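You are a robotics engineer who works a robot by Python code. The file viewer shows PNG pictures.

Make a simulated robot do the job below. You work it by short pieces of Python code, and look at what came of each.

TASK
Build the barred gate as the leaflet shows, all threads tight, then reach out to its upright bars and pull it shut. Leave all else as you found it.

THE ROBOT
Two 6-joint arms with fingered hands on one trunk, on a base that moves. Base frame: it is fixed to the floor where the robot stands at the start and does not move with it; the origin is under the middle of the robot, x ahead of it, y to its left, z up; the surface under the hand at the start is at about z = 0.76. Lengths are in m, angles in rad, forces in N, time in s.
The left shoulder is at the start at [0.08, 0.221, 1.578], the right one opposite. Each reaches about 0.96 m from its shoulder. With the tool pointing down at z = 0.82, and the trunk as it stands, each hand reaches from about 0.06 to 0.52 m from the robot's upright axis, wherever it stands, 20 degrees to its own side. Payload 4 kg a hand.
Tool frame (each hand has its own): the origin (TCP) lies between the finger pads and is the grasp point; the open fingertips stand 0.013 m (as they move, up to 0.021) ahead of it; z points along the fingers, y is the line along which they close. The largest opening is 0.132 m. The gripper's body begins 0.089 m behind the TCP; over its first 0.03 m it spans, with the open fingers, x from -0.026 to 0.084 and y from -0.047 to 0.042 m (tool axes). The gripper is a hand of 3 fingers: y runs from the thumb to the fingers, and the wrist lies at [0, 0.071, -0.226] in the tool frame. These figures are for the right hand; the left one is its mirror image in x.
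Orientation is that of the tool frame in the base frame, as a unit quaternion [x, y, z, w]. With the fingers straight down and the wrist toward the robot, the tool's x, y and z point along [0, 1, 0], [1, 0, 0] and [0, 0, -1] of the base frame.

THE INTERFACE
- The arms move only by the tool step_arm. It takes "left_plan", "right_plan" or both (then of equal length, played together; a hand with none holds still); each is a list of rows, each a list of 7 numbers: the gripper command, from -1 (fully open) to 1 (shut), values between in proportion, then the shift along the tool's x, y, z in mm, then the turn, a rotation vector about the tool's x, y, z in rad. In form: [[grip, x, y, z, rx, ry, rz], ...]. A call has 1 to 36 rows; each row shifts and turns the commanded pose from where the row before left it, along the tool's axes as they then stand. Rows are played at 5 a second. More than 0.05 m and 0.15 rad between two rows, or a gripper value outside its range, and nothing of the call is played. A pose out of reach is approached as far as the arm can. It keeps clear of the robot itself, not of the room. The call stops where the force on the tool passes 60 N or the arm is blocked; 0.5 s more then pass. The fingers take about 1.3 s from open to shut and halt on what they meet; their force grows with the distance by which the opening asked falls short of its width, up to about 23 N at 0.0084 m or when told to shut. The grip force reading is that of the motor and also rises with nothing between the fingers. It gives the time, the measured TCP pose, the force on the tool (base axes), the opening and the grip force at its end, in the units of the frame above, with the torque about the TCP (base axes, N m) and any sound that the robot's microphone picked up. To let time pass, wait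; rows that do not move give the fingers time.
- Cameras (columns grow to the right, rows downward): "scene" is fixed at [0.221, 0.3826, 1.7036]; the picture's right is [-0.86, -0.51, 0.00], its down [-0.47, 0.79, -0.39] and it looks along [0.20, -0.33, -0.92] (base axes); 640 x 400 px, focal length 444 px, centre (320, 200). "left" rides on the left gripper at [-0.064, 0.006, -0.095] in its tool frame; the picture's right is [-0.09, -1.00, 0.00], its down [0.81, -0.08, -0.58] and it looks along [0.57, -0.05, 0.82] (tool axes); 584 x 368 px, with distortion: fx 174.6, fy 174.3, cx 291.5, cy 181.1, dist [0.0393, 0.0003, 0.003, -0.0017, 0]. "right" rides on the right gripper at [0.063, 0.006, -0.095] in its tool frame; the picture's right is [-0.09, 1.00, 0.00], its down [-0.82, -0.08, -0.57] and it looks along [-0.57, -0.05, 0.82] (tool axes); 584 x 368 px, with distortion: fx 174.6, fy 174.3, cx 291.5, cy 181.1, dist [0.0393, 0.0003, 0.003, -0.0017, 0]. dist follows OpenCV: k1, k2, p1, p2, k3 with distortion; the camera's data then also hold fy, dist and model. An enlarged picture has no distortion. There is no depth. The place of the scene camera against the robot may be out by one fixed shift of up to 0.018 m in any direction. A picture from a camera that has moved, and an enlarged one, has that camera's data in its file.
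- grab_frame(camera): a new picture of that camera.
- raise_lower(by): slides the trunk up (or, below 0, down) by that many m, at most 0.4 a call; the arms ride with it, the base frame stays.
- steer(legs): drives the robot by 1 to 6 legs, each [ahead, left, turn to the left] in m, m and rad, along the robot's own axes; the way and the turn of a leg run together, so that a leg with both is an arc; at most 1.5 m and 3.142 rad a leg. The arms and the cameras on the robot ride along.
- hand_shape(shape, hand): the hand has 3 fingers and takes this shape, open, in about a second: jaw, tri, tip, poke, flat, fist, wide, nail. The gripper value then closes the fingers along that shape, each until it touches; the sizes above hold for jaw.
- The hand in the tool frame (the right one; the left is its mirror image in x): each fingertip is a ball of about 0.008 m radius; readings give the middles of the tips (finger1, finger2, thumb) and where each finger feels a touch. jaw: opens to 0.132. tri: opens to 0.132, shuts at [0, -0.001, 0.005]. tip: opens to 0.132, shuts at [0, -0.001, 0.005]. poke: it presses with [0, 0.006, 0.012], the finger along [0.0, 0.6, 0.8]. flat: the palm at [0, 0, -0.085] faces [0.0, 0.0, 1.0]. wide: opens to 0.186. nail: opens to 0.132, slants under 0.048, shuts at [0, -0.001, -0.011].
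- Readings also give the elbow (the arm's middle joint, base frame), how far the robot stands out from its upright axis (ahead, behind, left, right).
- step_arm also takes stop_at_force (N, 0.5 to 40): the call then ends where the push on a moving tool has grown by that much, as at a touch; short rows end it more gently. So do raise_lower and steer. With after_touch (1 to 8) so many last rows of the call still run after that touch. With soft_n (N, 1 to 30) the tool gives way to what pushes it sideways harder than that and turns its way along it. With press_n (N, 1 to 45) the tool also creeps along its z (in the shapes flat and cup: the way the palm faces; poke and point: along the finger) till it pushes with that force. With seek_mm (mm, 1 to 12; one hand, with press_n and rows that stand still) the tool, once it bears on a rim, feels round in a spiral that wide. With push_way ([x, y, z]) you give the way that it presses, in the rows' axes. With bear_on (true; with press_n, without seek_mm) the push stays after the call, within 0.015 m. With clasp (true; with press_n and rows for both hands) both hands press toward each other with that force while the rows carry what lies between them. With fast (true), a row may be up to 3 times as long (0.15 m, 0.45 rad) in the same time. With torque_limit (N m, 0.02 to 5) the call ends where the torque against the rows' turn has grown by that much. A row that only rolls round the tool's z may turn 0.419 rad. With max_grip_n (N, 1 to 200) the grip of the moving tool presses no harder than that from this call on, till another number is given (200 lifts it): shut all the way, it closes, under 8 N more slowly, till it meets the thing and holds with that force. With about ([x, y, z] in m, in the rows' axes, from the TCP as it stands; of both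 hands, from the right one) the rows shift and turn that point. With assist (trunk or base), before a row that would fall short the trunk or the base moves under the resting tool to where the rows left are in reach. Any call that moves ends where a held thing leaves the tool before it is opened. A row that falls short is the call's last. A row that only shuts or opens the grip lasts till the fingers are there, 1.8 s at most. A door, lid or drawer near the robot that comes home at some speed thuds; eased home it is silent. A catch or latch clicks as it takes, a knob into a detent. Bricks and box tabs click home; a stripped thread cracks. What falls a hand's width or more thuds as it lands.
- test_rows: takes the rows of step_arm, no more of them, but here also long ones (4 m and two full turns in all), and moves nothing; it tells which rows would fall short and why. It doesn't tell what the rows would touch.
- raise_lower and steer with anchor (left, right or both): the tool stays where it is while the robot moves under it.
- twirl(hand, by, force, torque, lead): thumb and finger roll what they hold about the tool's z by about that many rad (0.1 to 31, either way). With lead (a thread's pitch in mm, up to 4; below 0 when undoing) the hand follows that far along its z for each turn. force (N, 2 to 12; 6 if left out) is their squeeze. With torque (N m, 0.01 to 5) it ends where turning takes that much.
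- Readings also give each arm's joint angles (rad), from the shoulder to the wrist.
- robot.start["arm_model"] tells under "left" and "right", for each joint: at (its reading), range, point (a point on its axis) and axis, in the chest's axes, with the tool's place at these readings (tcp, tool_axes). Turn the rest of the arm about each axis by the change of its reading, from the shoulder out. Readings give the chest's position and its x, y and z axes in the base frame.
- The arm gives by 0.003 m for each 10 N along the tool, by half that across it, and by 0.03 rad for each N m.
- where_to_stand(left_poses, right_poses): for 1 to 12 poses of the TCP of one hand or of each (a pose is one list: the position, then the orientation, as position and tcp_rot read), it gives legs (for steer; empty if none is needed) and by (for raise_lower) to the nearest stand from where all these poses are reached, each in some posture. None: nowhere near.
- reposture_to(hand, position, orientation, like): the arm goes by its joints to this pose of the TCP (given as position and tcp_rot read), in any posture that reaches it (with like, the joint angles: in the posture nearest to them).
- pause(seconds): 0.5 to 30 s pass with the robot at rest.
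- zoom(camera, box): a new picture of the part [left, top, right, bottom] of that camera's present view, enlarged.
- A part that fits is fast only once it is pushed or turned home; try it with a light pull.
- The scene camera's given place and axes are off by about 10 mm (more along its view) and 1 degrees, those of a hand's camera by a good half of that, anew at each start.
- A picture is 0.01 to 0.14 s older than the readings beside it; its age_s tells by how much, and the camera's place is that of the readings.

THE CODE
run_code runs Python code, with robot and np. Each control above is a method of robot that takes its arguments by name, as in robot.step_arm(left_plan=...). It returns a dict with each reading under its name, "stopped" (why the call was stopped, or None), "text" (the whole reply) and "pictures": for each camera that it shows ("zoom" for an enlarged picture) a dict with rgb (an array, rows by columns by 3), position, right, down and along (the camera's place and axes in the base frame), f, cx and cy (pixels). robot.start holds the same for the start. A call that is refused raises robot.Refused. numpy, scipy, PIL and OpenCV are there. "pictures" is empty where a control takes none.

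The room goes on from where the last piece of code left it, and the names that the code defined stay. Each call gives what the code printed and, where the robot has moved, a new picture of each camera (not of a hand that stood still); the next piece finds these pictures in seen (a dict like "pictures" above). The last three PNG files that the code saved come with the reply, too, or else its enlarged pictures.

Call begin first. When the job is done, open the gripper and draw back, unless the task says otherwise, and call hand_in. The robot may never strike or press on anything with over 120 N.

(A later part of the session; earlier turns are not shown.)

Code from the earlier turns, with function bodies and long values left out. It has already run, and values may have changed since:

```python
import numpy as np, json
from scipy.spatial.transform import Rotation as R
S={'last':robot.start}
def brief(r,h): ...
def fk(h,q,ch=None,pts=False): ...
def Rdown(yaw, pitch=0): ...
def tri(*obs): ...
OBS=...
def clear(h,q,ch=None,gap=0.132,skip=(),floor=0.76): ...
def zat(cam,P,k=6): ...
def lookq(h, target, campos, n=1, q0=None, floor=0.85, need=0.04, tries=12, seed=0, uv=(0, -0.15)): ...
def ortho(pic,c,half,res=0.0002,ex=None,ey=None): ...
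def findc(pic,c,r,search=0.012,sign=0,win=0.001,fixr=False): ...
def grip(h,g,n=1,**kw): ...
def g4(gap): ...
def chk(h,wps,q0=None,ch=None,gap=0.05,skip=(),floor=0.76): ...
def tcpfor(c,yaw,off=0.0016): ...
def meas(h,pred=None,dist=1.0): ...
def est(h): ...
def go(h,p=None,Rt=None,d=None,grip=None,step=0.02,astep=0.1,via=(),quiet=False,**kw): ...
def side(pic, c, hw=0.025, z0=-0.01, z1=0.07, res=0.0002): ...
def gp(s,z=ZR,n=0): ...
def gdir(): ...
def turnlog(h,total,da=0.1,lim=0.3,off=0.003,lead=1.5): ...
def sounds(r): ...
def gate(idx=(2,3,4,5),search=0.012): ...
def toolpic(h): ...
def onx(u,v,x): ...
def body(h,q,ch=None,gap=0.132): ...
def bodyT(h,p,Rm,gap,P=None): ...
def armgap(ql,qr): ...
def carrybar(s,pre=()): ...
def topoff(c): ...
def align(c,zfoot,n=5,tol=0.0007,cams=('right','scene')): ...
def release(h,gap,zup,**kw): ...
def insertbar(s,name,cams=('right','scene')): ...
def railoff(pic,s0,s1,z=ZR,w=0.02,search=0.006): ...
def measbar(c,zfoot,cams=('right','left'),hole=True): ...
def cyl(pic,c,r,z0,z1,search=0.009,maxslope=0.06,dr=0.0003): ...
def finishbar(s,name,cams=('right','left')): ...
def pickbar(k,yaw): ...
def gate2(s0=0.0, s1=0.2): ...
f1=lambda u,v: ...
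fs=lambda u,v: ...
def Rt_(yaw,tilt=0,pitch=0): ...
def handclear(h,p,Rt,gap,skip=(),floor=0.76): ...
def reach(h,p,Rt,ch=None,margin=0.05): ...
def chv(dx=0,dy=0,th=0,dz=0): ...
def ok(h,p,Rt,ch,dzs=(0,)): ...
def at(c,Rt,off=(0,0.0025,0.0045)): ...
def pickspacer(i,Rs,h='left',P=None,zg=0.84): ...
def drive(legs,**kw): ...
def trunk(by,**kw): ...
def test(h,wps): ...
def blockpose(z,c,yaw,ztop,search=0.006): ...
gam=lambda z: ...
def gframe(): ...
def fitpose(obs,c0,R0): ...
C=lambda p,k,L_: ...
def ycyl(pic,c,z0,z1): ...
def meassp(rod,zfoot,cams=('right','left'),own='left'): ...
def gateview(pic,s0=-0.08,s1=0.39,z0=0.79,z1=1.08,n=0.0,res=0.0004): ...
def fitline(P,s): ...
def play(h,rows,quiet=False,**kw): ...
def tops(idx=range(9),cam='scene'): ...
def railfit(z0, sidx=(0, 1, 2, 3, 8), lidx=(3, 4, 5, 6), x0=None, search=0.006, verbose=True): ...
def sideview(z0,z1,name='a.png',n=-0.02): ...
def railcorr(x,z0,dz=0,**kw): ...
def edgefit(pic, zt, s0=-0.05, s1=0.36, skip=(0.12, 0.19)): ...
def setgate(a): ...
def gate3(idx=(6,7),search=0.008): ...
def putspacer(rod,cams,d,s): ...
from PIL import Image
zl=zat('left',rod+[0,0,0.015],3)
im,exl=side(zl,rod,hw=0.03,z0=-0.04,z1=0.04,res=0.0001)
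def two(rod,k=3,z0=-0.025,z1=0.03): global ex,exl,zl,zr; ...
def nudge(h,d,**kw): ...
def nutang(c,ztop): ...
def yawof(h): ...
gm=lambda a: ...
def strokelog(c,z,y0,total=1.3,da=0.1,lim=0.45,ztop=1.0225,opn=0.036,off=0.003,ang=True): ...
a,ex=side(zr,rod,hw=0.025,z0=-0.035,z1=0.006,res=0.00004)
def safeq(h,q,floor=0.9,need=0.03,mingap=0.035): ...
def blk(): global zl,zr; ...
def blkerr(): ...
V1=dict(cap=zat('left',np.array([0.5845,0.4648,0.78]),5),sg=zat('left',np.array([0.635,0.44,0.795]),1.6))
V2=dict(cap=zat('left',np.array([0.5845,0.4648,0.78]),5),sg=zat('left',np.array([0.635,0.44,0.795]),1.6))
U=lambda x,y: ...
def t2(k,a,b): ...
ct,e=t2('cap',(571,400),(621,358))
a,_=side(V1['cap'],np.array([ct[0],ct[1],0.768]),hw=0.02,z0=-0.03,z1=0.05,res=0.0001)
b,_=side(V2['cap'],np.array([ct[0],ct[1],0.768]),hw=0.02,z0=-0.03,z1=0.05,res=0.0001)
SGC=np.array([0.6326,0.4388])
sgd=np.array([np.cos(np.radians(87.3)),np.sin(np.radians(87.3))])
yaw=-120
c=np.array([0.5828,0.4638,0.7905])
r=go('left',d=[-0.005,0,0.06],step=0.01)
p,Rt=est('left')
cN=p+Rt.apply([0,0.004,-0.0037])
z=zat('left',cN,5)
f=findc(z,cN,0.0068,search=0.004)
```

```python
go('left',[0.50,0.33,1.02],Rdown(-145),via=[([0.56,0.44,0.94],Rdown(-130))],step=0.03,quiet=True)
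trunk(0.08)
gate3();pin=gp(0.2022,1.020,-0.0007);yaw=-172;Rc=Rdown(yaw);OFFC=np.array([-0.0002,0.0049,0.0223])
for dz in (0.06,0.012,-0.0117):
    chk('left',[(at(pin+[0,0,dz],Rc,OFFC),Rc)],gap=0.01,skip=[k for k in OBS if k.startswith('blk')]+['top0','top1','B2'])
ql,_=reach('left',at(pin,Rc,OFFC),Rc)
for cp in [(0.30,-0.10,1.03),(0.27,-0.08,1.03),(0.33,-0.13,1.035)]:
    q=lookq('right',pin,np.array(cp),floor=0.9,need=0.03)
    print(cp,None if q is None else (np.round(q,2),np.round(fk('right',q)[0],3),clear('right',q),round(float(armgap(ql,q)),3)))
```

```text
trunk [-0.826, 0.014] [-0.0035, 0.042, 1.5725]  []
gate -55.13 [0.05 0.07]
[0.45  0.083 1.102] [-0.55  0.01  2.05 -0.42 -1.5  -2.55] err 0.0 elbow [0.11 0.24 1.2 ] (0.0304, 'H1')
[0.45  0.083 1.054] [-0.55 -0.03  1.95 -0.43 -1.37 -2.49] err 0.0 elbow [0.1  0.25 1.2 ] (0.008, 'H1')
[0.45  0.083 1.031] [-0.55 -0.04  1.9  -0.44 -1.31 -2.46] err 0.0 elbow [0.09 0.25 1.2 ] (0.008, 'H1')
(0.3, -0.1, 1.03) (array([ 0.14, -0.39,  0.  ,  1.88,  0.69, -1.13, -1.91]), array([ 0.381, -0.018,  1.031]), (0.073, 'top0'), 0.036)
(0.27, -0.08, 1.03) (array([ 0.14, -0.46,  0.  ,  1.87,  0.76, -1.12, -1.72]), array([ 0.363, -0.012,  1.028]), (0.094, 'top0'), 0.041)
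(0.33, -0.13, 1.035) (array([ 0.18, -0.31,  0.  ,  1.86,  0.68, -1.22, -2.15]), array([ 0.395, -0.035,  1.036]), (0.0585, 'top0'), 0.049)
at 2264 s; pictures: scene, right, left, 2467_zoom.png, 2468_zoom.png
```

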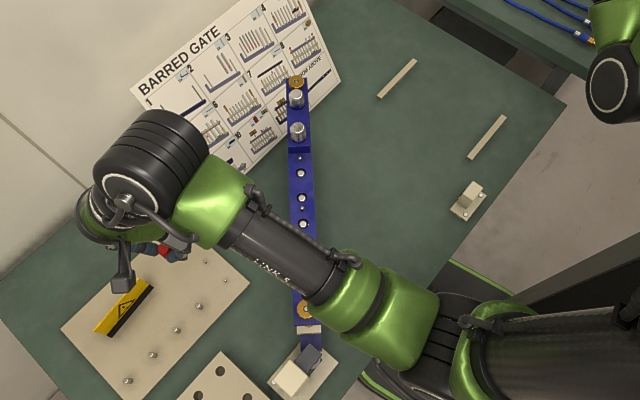

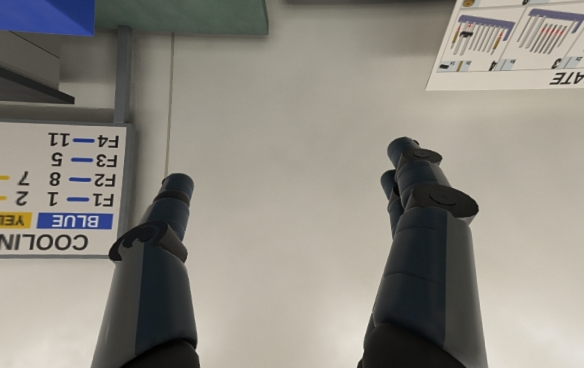

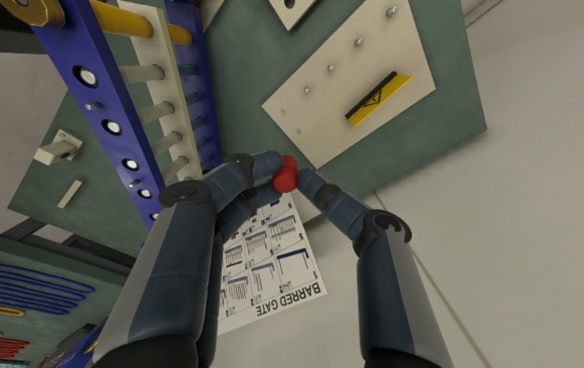

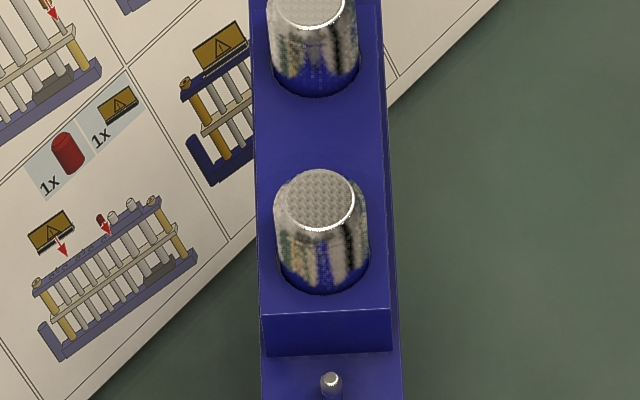

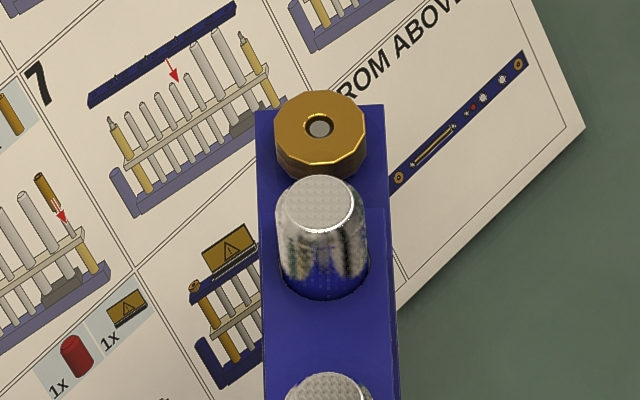

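```python
q=lookq('right',pin,np.array((0.27,-0.08,1.03)),floor=0.9,need=0.03);safeq('right',q)
go('left',at(pin+[0,0,0.055],Rc,OFFC),Rc,via=[(at(gp(0.13,1.08,0.05),Rc,OFFC),Rc)],step=0.03)
r=go('left',at(pin+[0,0,0.016],Rc,OFFC),Rc,stop_at_force=3)
two(pin,k=3.5,z0=-0.02,z1=0.05);print(ex,exl)
Image.fromarray(gm(zl['rgb'])).resize((1168,744)).save('a.png')
```

```text
min arm gap 0.239
left t 2270.5 p [0.4509 0.0831 1.0984] err mm [1.1 0.2 1.1] rot mrad [ 0. -0.  3.] F [-0.7, -0.5, 0.3] M [0.0, 0.03, 0.01] gap 0.0101 gf 10.3 
left t 2272.7 p [0.4492 0.0829 1.0584] err mm [-0.6 -0.   0.1] rot mrad [-0.  0.  2.] F [1.4, -0.1, -0.2] M [-0.01, 0.01, 0.01] gap 0.0101 gf 10.1 
[ 0.6698 -0.7426  0.    ] [-0.9808 -0.1948  0.    ]
at 2273 s; pictures: scene, right, left, c.png, a.png
```

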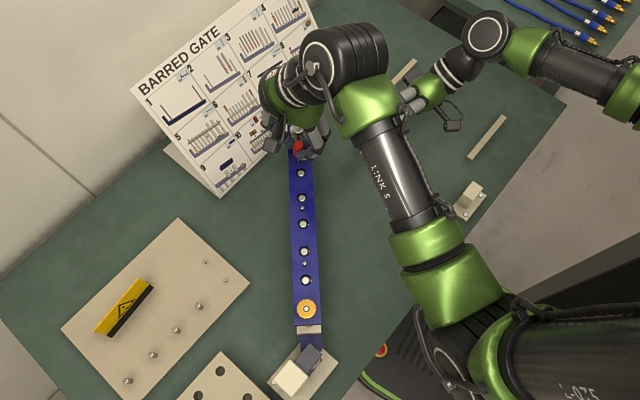

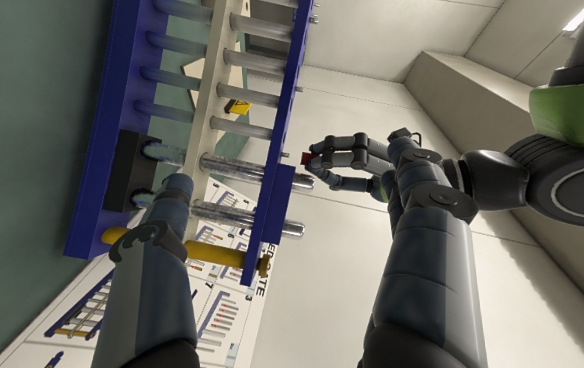

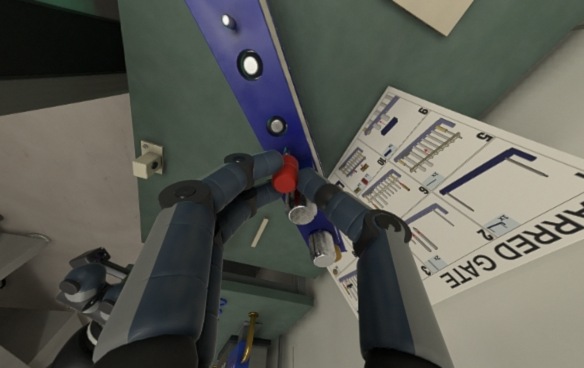

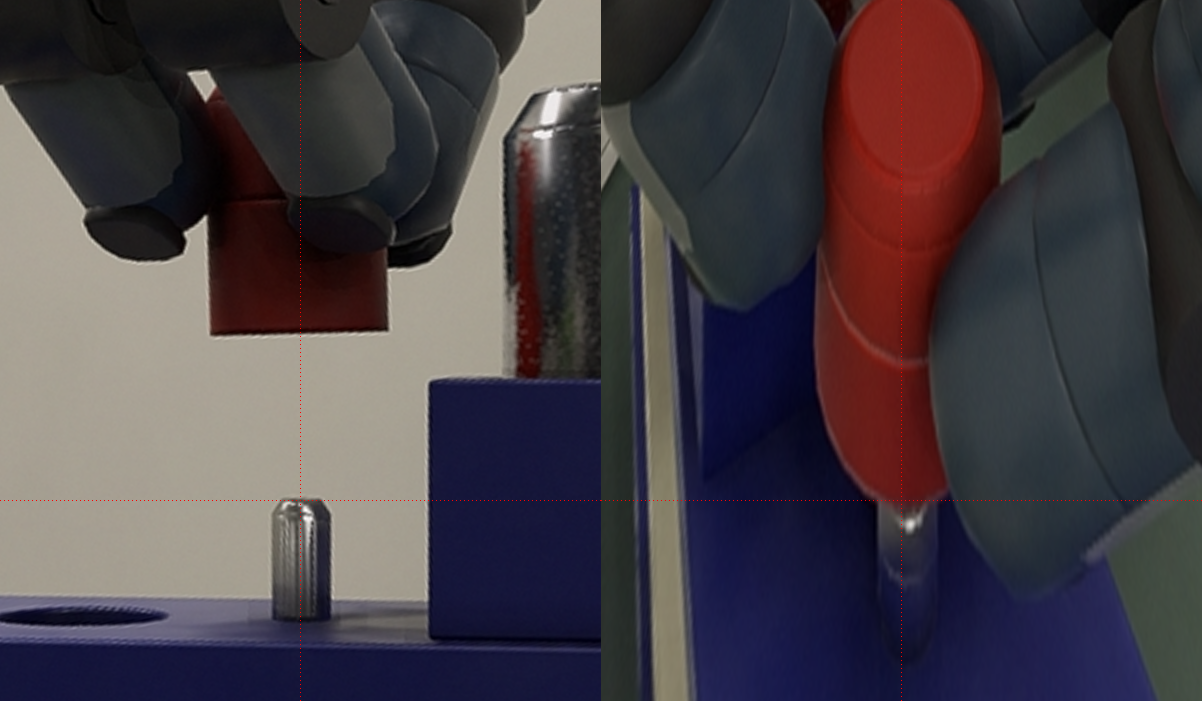

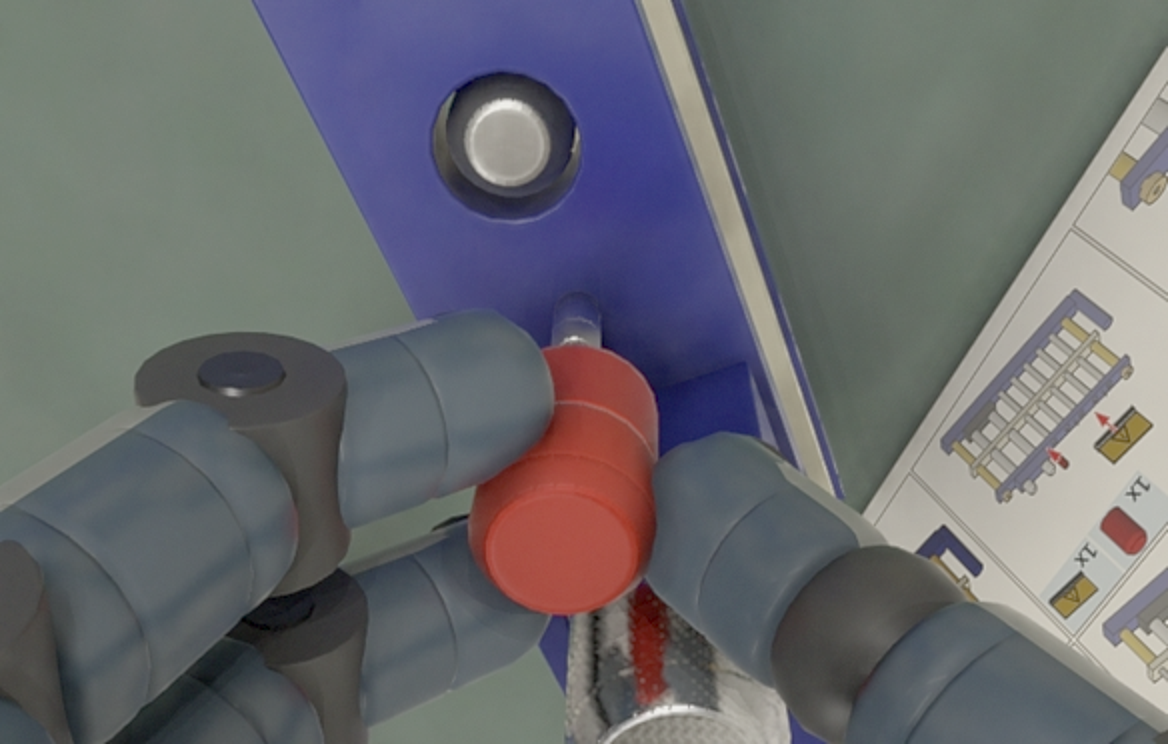

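```python
p,Rt=est('left');b=p+Rt.apply(OFFC);dR=R.from_rotvec([-0.004,0.033,0])
d=np.linalg.solve(np.array([exl[:2],ex[:2]]),[0.0003,0.0002])
r=go('left',b+dR.apply(p-b)+[d[0],d[1],-0.013],dR*Rt,step=0.003,stop_at_force=2.5)
two(pin,k=3.5,z0=-0.02,z1=0.04)
```

```text
left t 2274.2 p [0.45   0.0824 1.0449] err mm [ 0.3 -0.2 -0.3] rot mrad [-2. -1. -3.] F [-0.8, 0.1, 0.3] M [0.0, 0.02, -0.02] gap 0.0102 gf 10.0
at 2274 s; pictures: scene, left, c.png
```

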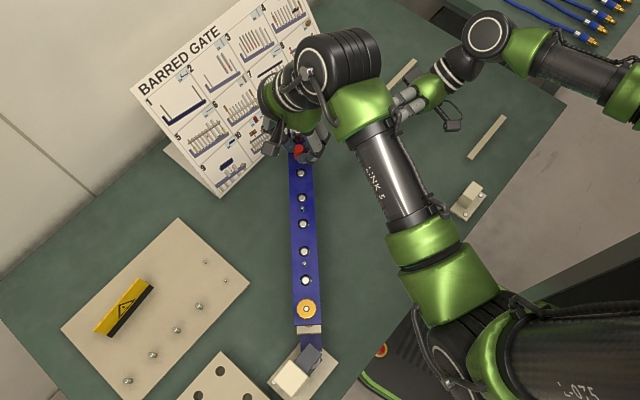

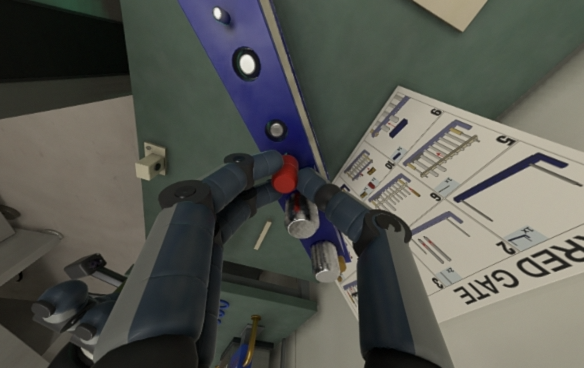

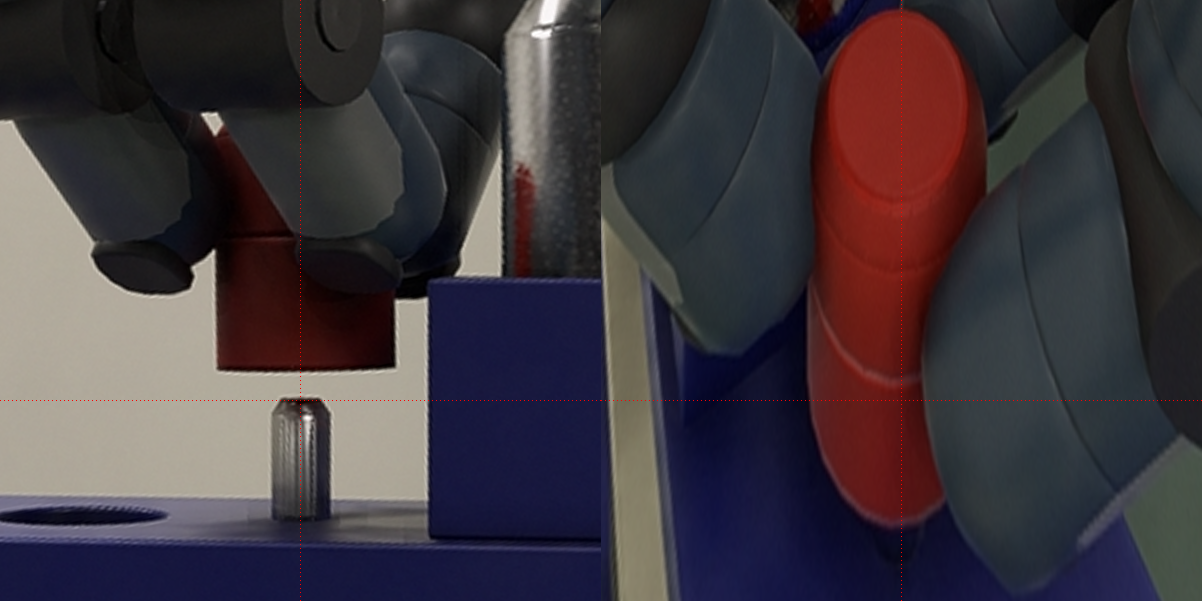

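```python
d=np.linalg.solve(np.array([exl[:2],ex[:2]]),[0.0001,-0.0006])
nudge('left',[d[0],d[1],-0.001])
r=nudge('left',[0,0,-0.0135],mm=0.6,stop_at_force=3)
two(pin,k=3.5,z0=-0.02,z1=0.04);print(r.get('left_touch'))
```

```text
p [0.4497 0.0828 1.044 ] F [-1.0, 0.5, 0.2] M [0.0, 0.0, 0.0] gap 0.0102  []
p [0.4481 0.0822 1.0417] F [-1.3, 0.6, 0.1] M [0.01, 0.03, 0.02] gap 0.0094 stopped in row 9 (left hand): the force on the tool changed by as much as was asked; the commanded pose now lies on the row's line, as far along as the tool got []
[[-0.0079, 0.0096, 0.0052], [0.0069, 0.0088, 0.0035], [0.001, -0.0069, 0.0056]]
at 2277 s; pictures: scene, c.png
```

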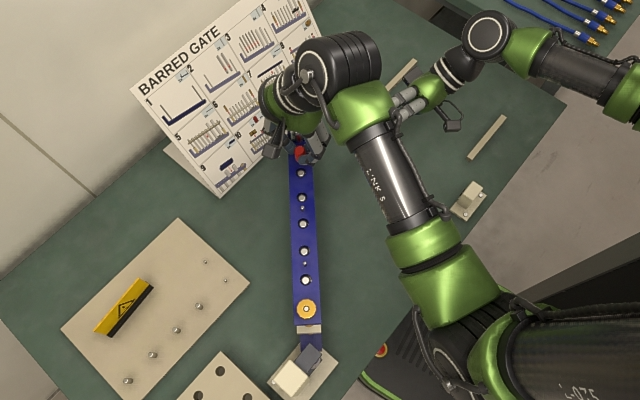

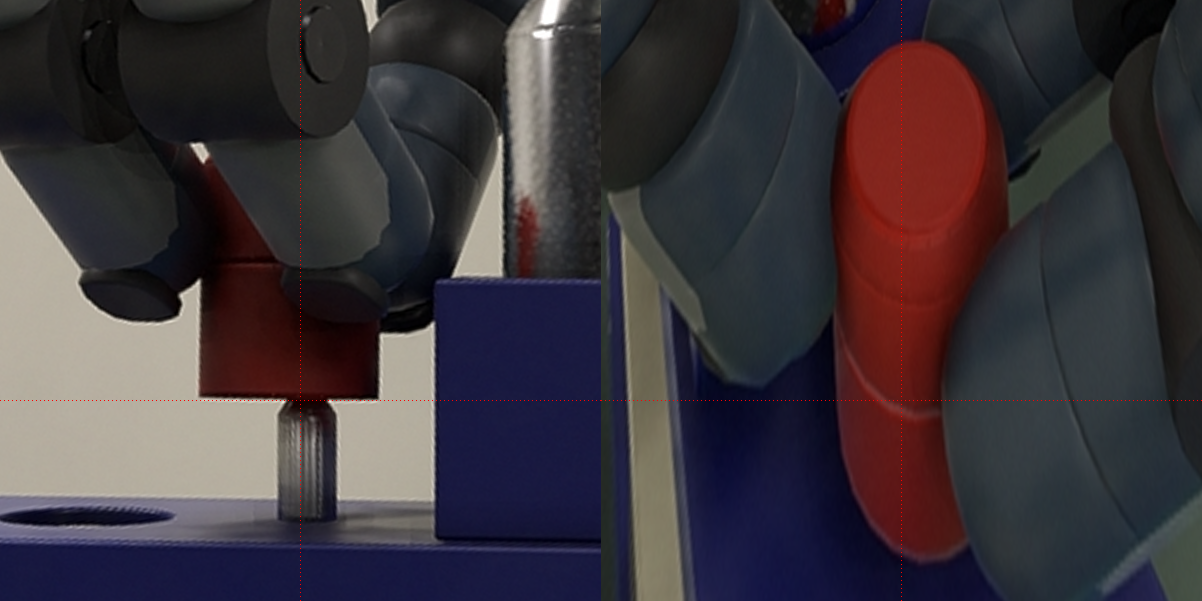

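```python
d=np.linalg.solve(np.array([exl[:2],ex[:2]]),[-0.0015,0.0014]);print(d)
nudge('left',[0,0,0.001])
p,Rt=est('left');b=p+Rt.apply(OFFC);dR=R.from_rotvec([0,0,-0.06])
r=go('left',b+dR.apply(p-b)+[d[0],d[1],0],dR*Rt,step=0.003,astep=0.03)
two(pin,k=3.5,z0=-0.025,z1=0.04)
```

```text
[ 0.0016 -0.0005]
p [0.4481 0.0821 1.0424] F [-1.5, 1.0, -0.6] M [0.0, 0.02, 0.06] gap 0.0094  []
left t 2278.5 p [0.4495 0.0821 1.0424] err mm [-0.3  0.8  0.1] rot mrad [1. 1. 2.] F [-1.8, 4.5, -0.4] M [0.06, 0.0, 0.07] gap 0.0094 gf 9.6
at 2278 s; pictures: scene, left, c.png
```

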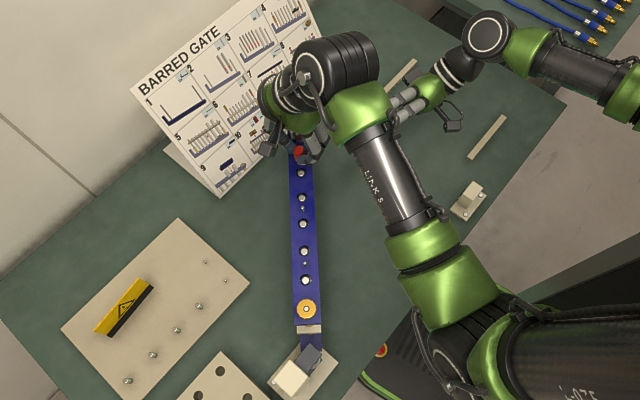

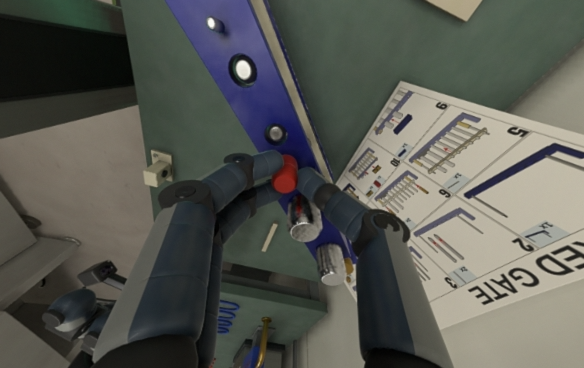

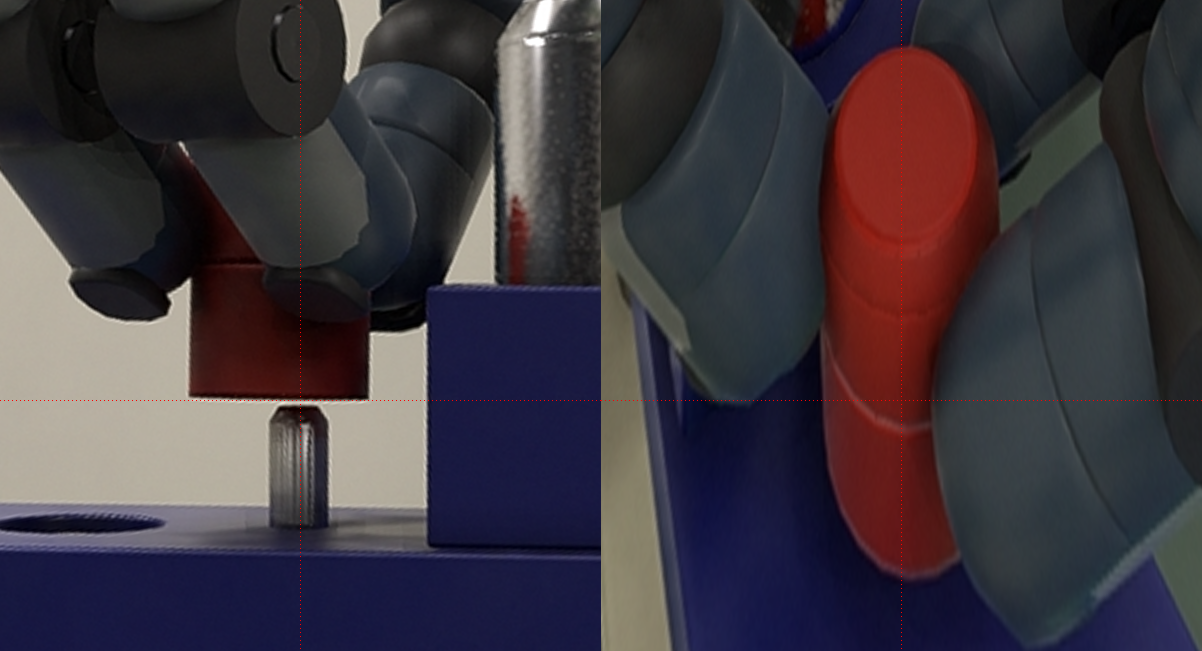

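```python
u_,n_=gdir()
nudge('left',-0.001*u_+[0,0,0.006])
p,Rt=est('left');b=p+Rt.apply(OFFC)
dR=R.from_rotvec(-np.radians(6.5)*n_)*R.from_rotvec([0,0,np.radians(5.5)])
print('top shift',gframe().inv().apply(dR.apply([0,0,0.026])))
r=go('left',b+dR.apply(p-b)+0.0018*u_+[0,0,0.006],dR*Rt,step=0.003,astep=0.03)
two(pin,k=3.5,z0=-0.025,z1=0.04);print(ex,exl)
```

```text
p [0.4488 0.0828 1.0485] F [-0.2, -0.6, 0.0] M [0.0, 0.01, -0.01] gap 0.0095  []
top shift [-0.0029 -0.      0.0258]
left t 2281.7 p [0.4486 0.0839 1.0544] err mm [ 0.2 -0.1 -0.2] rot mrad [ 0.  1. -1.] F [0.0, 1.1, -0.1] M [-0.02, -0.04, 0.01] gap 0.0095 gf 9.9 
[ 0.6684 -0.7438  0.    ] [-0.9747 -0.2235  0.    ]
at 2282 s; pictures: scene, left, c.png
```

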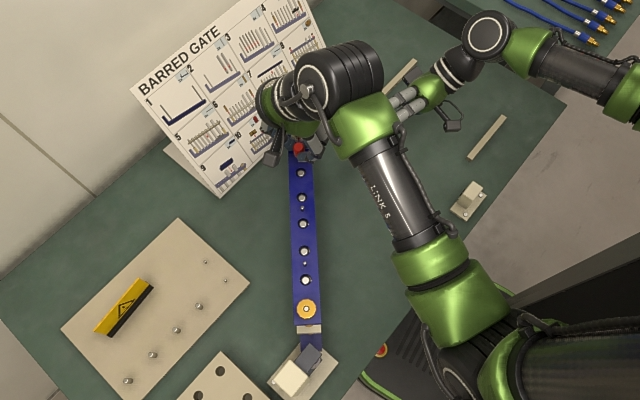

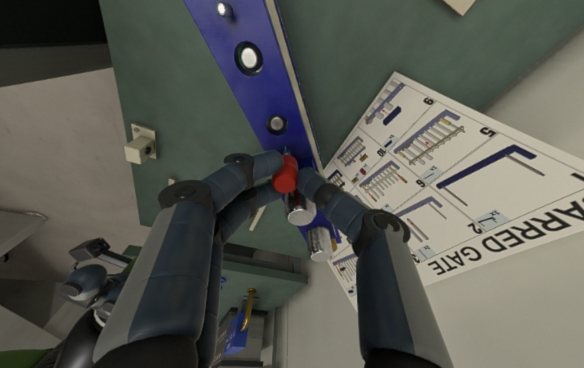

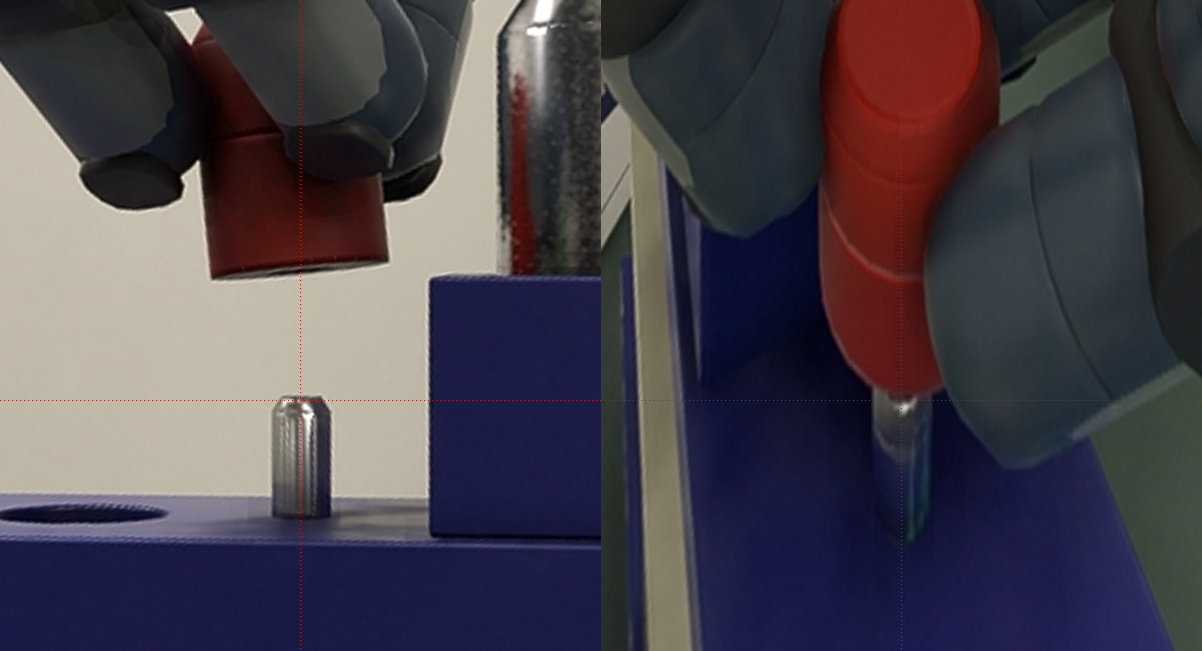

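```python
d=np.linalg.solve(np.array([exl[:2],ex[:2]]),[-0.0005,0.0002])
nudge('left',[d[0],d[1],-0.0115],mm=1.5,stop_at_force=2.5,rest=2)
two(pin,k=3.5,z0=-0.025,z1=0.04)
```

```text
p [0.4493 0.0841 1.043 ] F [-0.4, -0.2, -0.4] M [0.03, 0.0, -0.02] gap 0.0092  []
at 2284 s; pictures: scene, left, c.png
```

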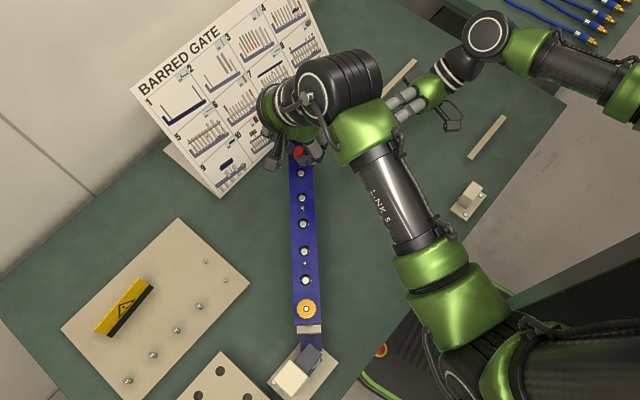

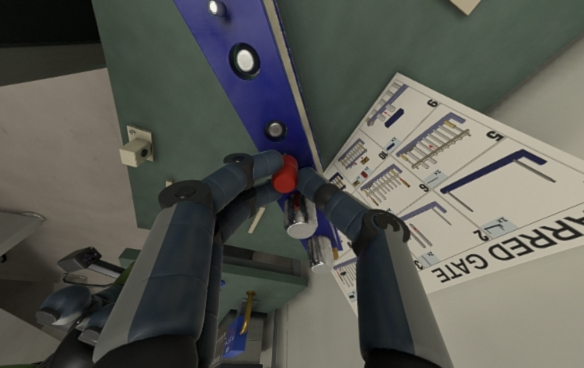

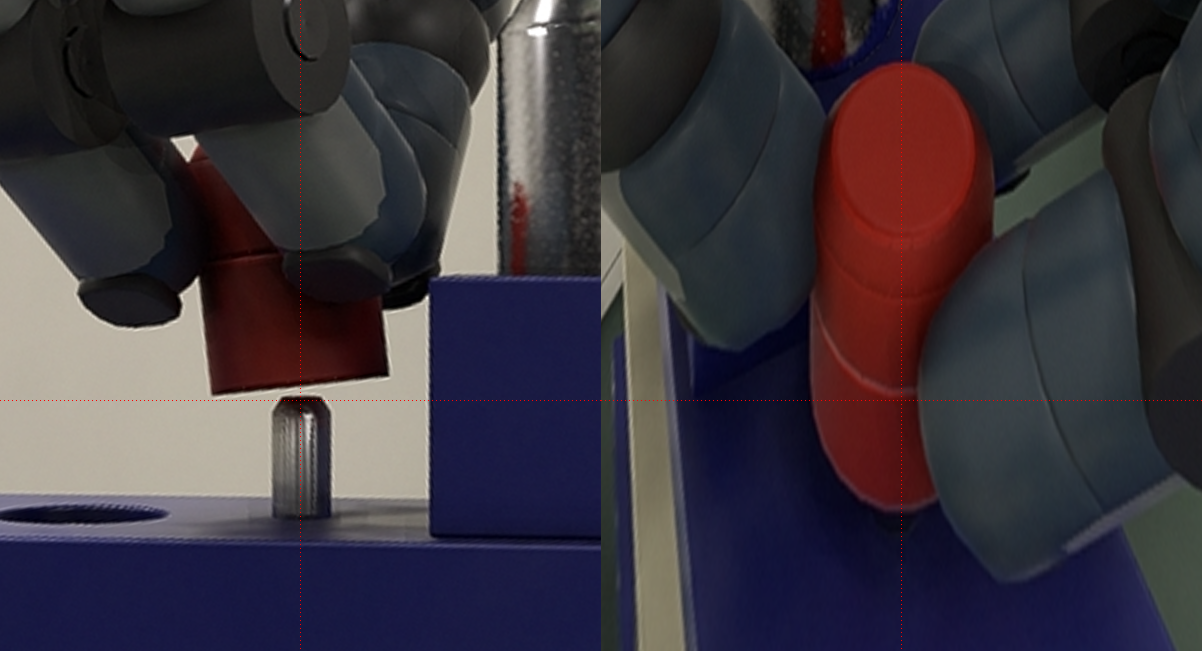

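```python
r=nudge('left',[0,0,-0.008],mm=0.5,stop_at_force=4,rest=2)
two(pin,k=3.5,z0=-0.025,z1=0.04);print(r.get('left_mean force'))
```

```text
p [0.449  0.0845 1.0352] F [-0.1, -0.7, 0.7] M [-0.02, -0.02, 0.02] gap 0.0092  []
[0.16, -1.03, 0.55]
at 2288 s; pictures: scene, left, c.png
```

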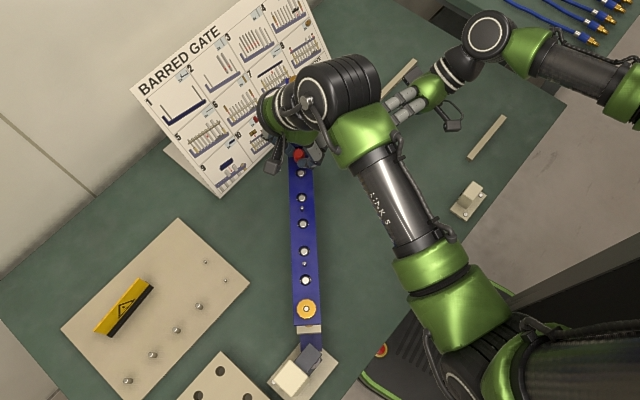

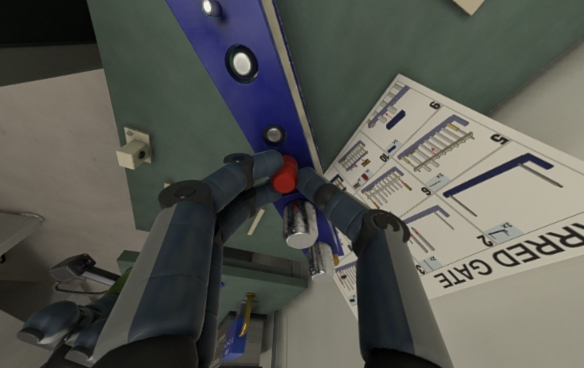

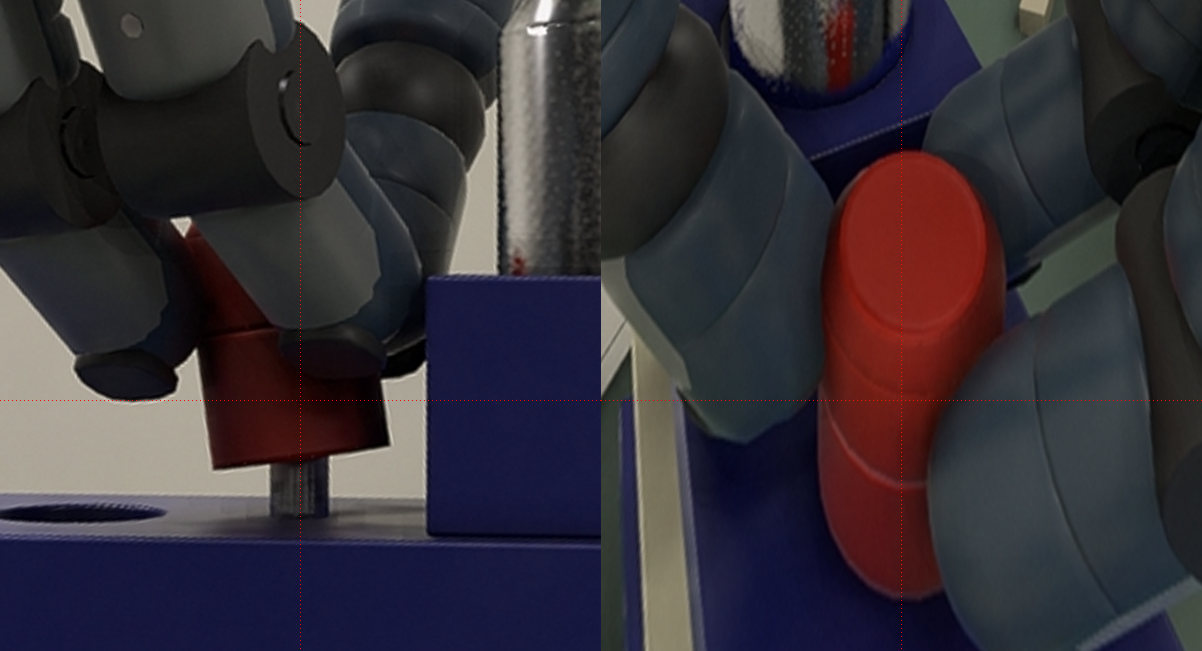

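```python
r=nudge('left',0.0003*u_+[0,0,-0.001],mm=0.5,stop_at_force=3,rest=1)
r=grip('left',g4(0.018),2);print(r['left_force'],r['left_finger_gap'],sounds(r))
two(pin,k=3.5,z0=-0.025,z1=0.04);Image.open('c.png').save('b.png')
r=nudge('left',-0.001*u_+[0,0,0.004],mm=1,stop_at_force=4)
r=nudge('left',[0,0,0.03],mm=3,stop_at_force=4)
two(pin,k=3.5,z0=-0.025,z1=0.04)
```

```text
p [0.449  0.0841 1.0343] F [0.4, -1.2, 2.9] M [-0.02, -0.01, 0.02] gap 0.0092  []
[-3.5, 1.6, 0.6] 0.0155 []
p [0.4482 0.0849 1.0383] F [0.2, 2.2, 0.6] M [0.02, -0.01, 0.03] gap 0.0158  []
p [0.4479 0.085  1.0681] F [0.3, 0.1, 0.3] M [0.02, 0.01, 0.04] gap 0.018  []
at 2295 s; pictures: scene, left, b.png, c.png
```

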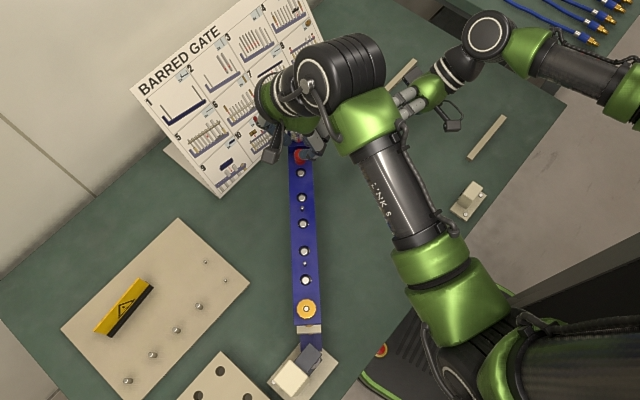

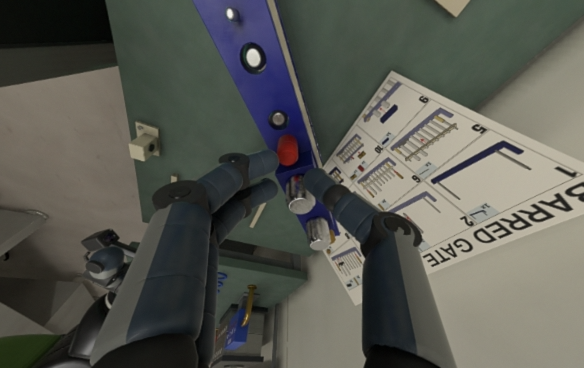

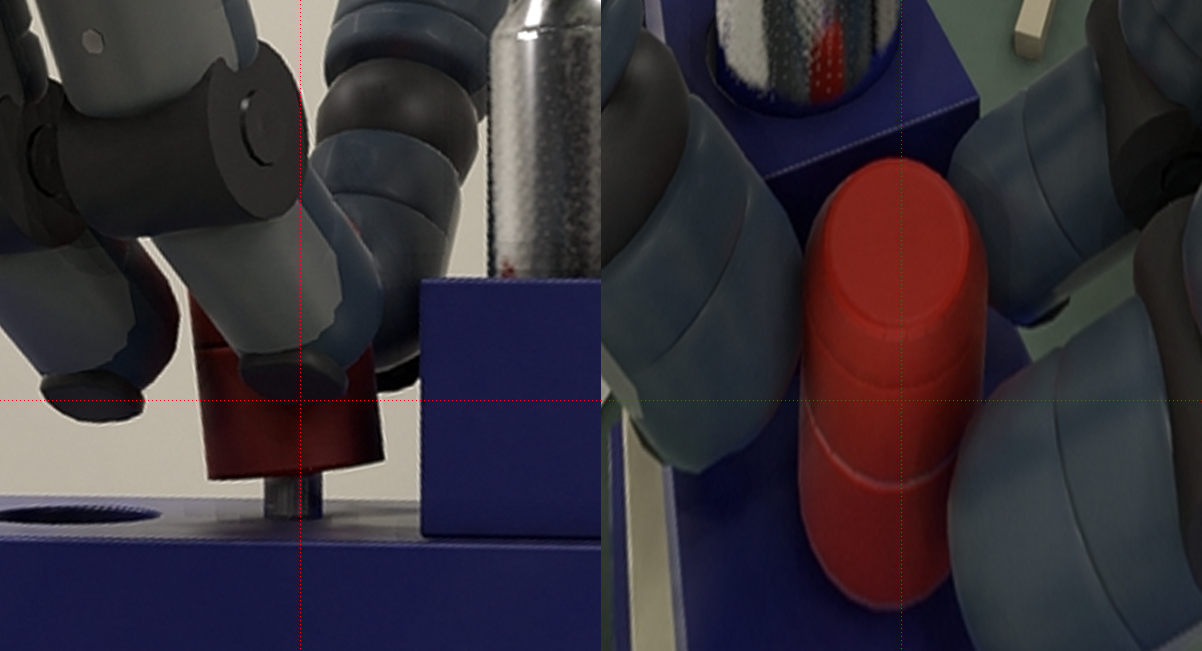

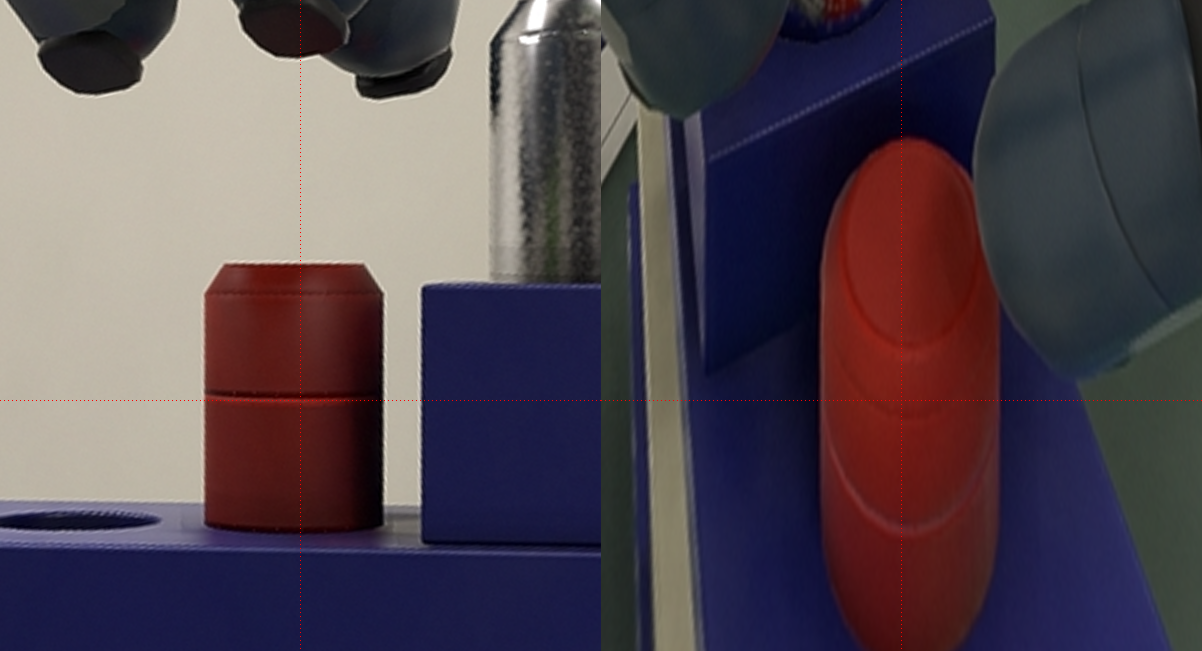

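```python
z=zat('left',gp(0.2022,1.034),6);f=findc(z,gp(0.2022,1.034,-0.0007),0.0068,search=0.004);print(f);cc=f[0]
grip('left',0.97,2,max_grip_n=200);print(S['last']['left_fingertips'])
Rp=Rdown(-168);OFFP=np.array([0.012,0.0125,0.015])
go('left',at(cc+[0,0,0.012],Rp,OFFP),Rp,step=0.01,stop_at_force=3)
r=nudge('left',[0,0,-0.016],mm=0.7,stop_at_force=2.5)
two(pin,k=3.5,z0=-0.025,z1=0.04);print(r.get('left_touch'))
```

```text
(array([0.4445, 0.0805, 1.034 ]), np.float64(0.0071217645264452), 0.00010221541332788325, 0.8333333333333334)
[[-0.0123, 0.0032, 0.0027], [0.012, 0.0031, 0.004], [0.0002, -0.0002, 0.0005]]
left t 2297.8 p [0.454 0.095 1.061] err mm [-0.3  0.1  0. ] rot mrad [1. 1. 1.] F [0.8, 0.4, -0.7] M [0.0, -0.03, 0.04] gap 0.0003 gf 22.5 
p [0.454  0.0952 1.0454] F [0.2, 1.2, 0.6] M [-0.04, 0.01, 0.02] gap 0.0003  []
None
at 2303 s; pictures: scene, left, c.png
```

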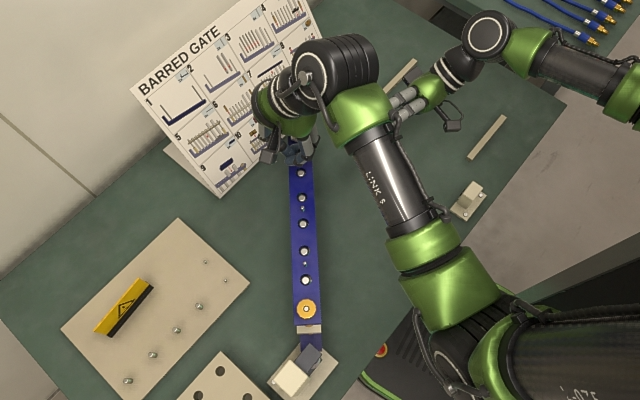

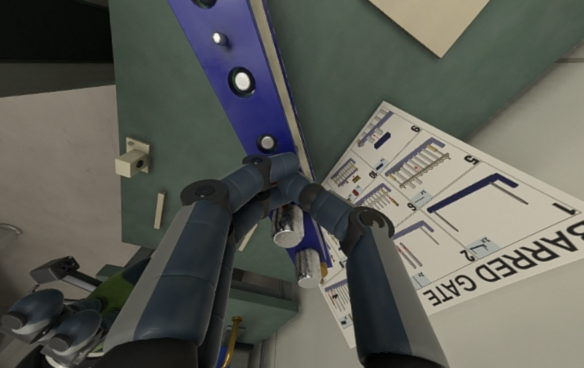

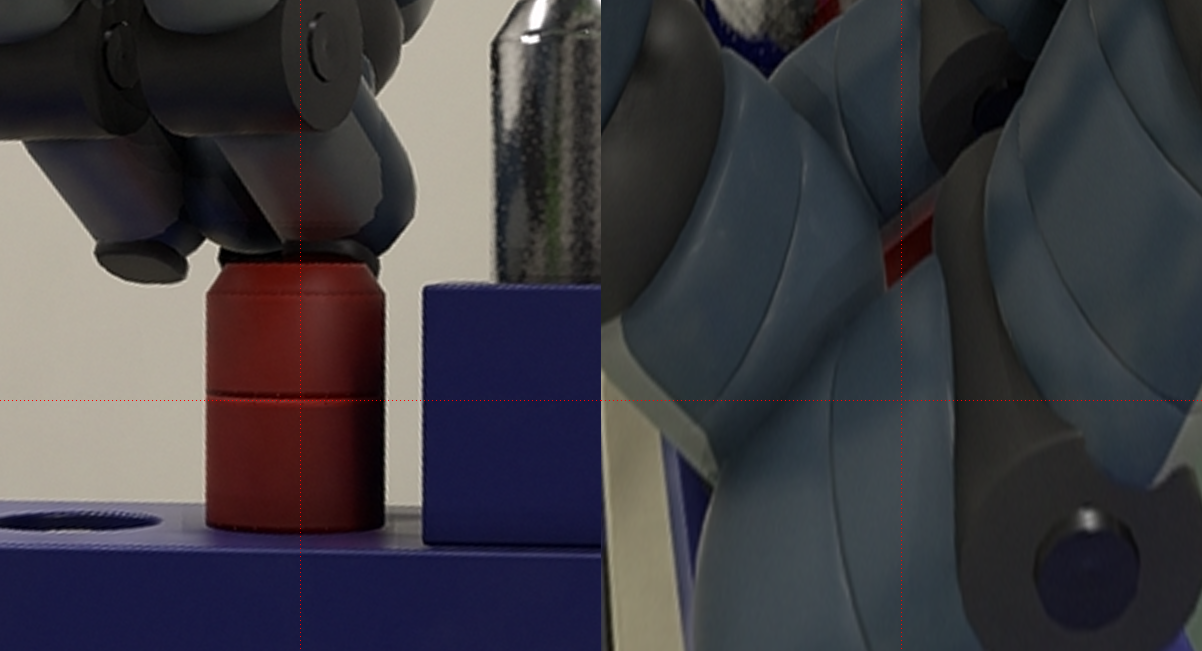

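```python
nudge('left',[0,0,0.005])
nudge('left',Rp.apply([-0.002,0.007,0]))
r=nudge('left',[0,0,-0.010],mm=0.5,stop_at_force=2.5)
two(pin,k=3.5,z0=-0.025,z1=0.04);print(r.get('left_touch'));Image.open('c.png').save('b.png')
if r.get('stopped'):
    r=nudge('left',[0,0,-0.007],mm=0.4,stop_at_force=11,rest=2)
    print(r.get('left_touch'));two(pin,k=3.5,z0=-0.025,z1=0.04)
```

```text
p [0.4539 0.0948 1.0499] F [-0.4, 0.0, 0.4] M [0.0, 0.03, -0.02] gap 0.0003  []
p [0.4466 0.0953 1.0499] F [0.7, 0.0, -0.1] M [0.0, 0.0, 0.02] gap 0.0003  []
p [0.4462 0.0956 1.047 ] F [-0.5, 0.8, 0.5] M [-0.01, 0.01, 0.02] gap 0.0003 stopped in row 11 (left hand): the force on the tool changed by as much as was asked; the commanded pose now lies on the row's line, as far along as the tool got ['heard: snap']
None
p [0.4472 0.0963 1.0465] F [-0.5, 1.3, 3.2] M [0.0, 0.01, -0.03] gap 0.0003 stopped in row 17 (left hand): the force on the tool changed by as much as was asked; the commanded pose now lies on the row's line, as far along as the tool got []
None
at 2311 s; pictures: scene, left, b.png, c.png
```

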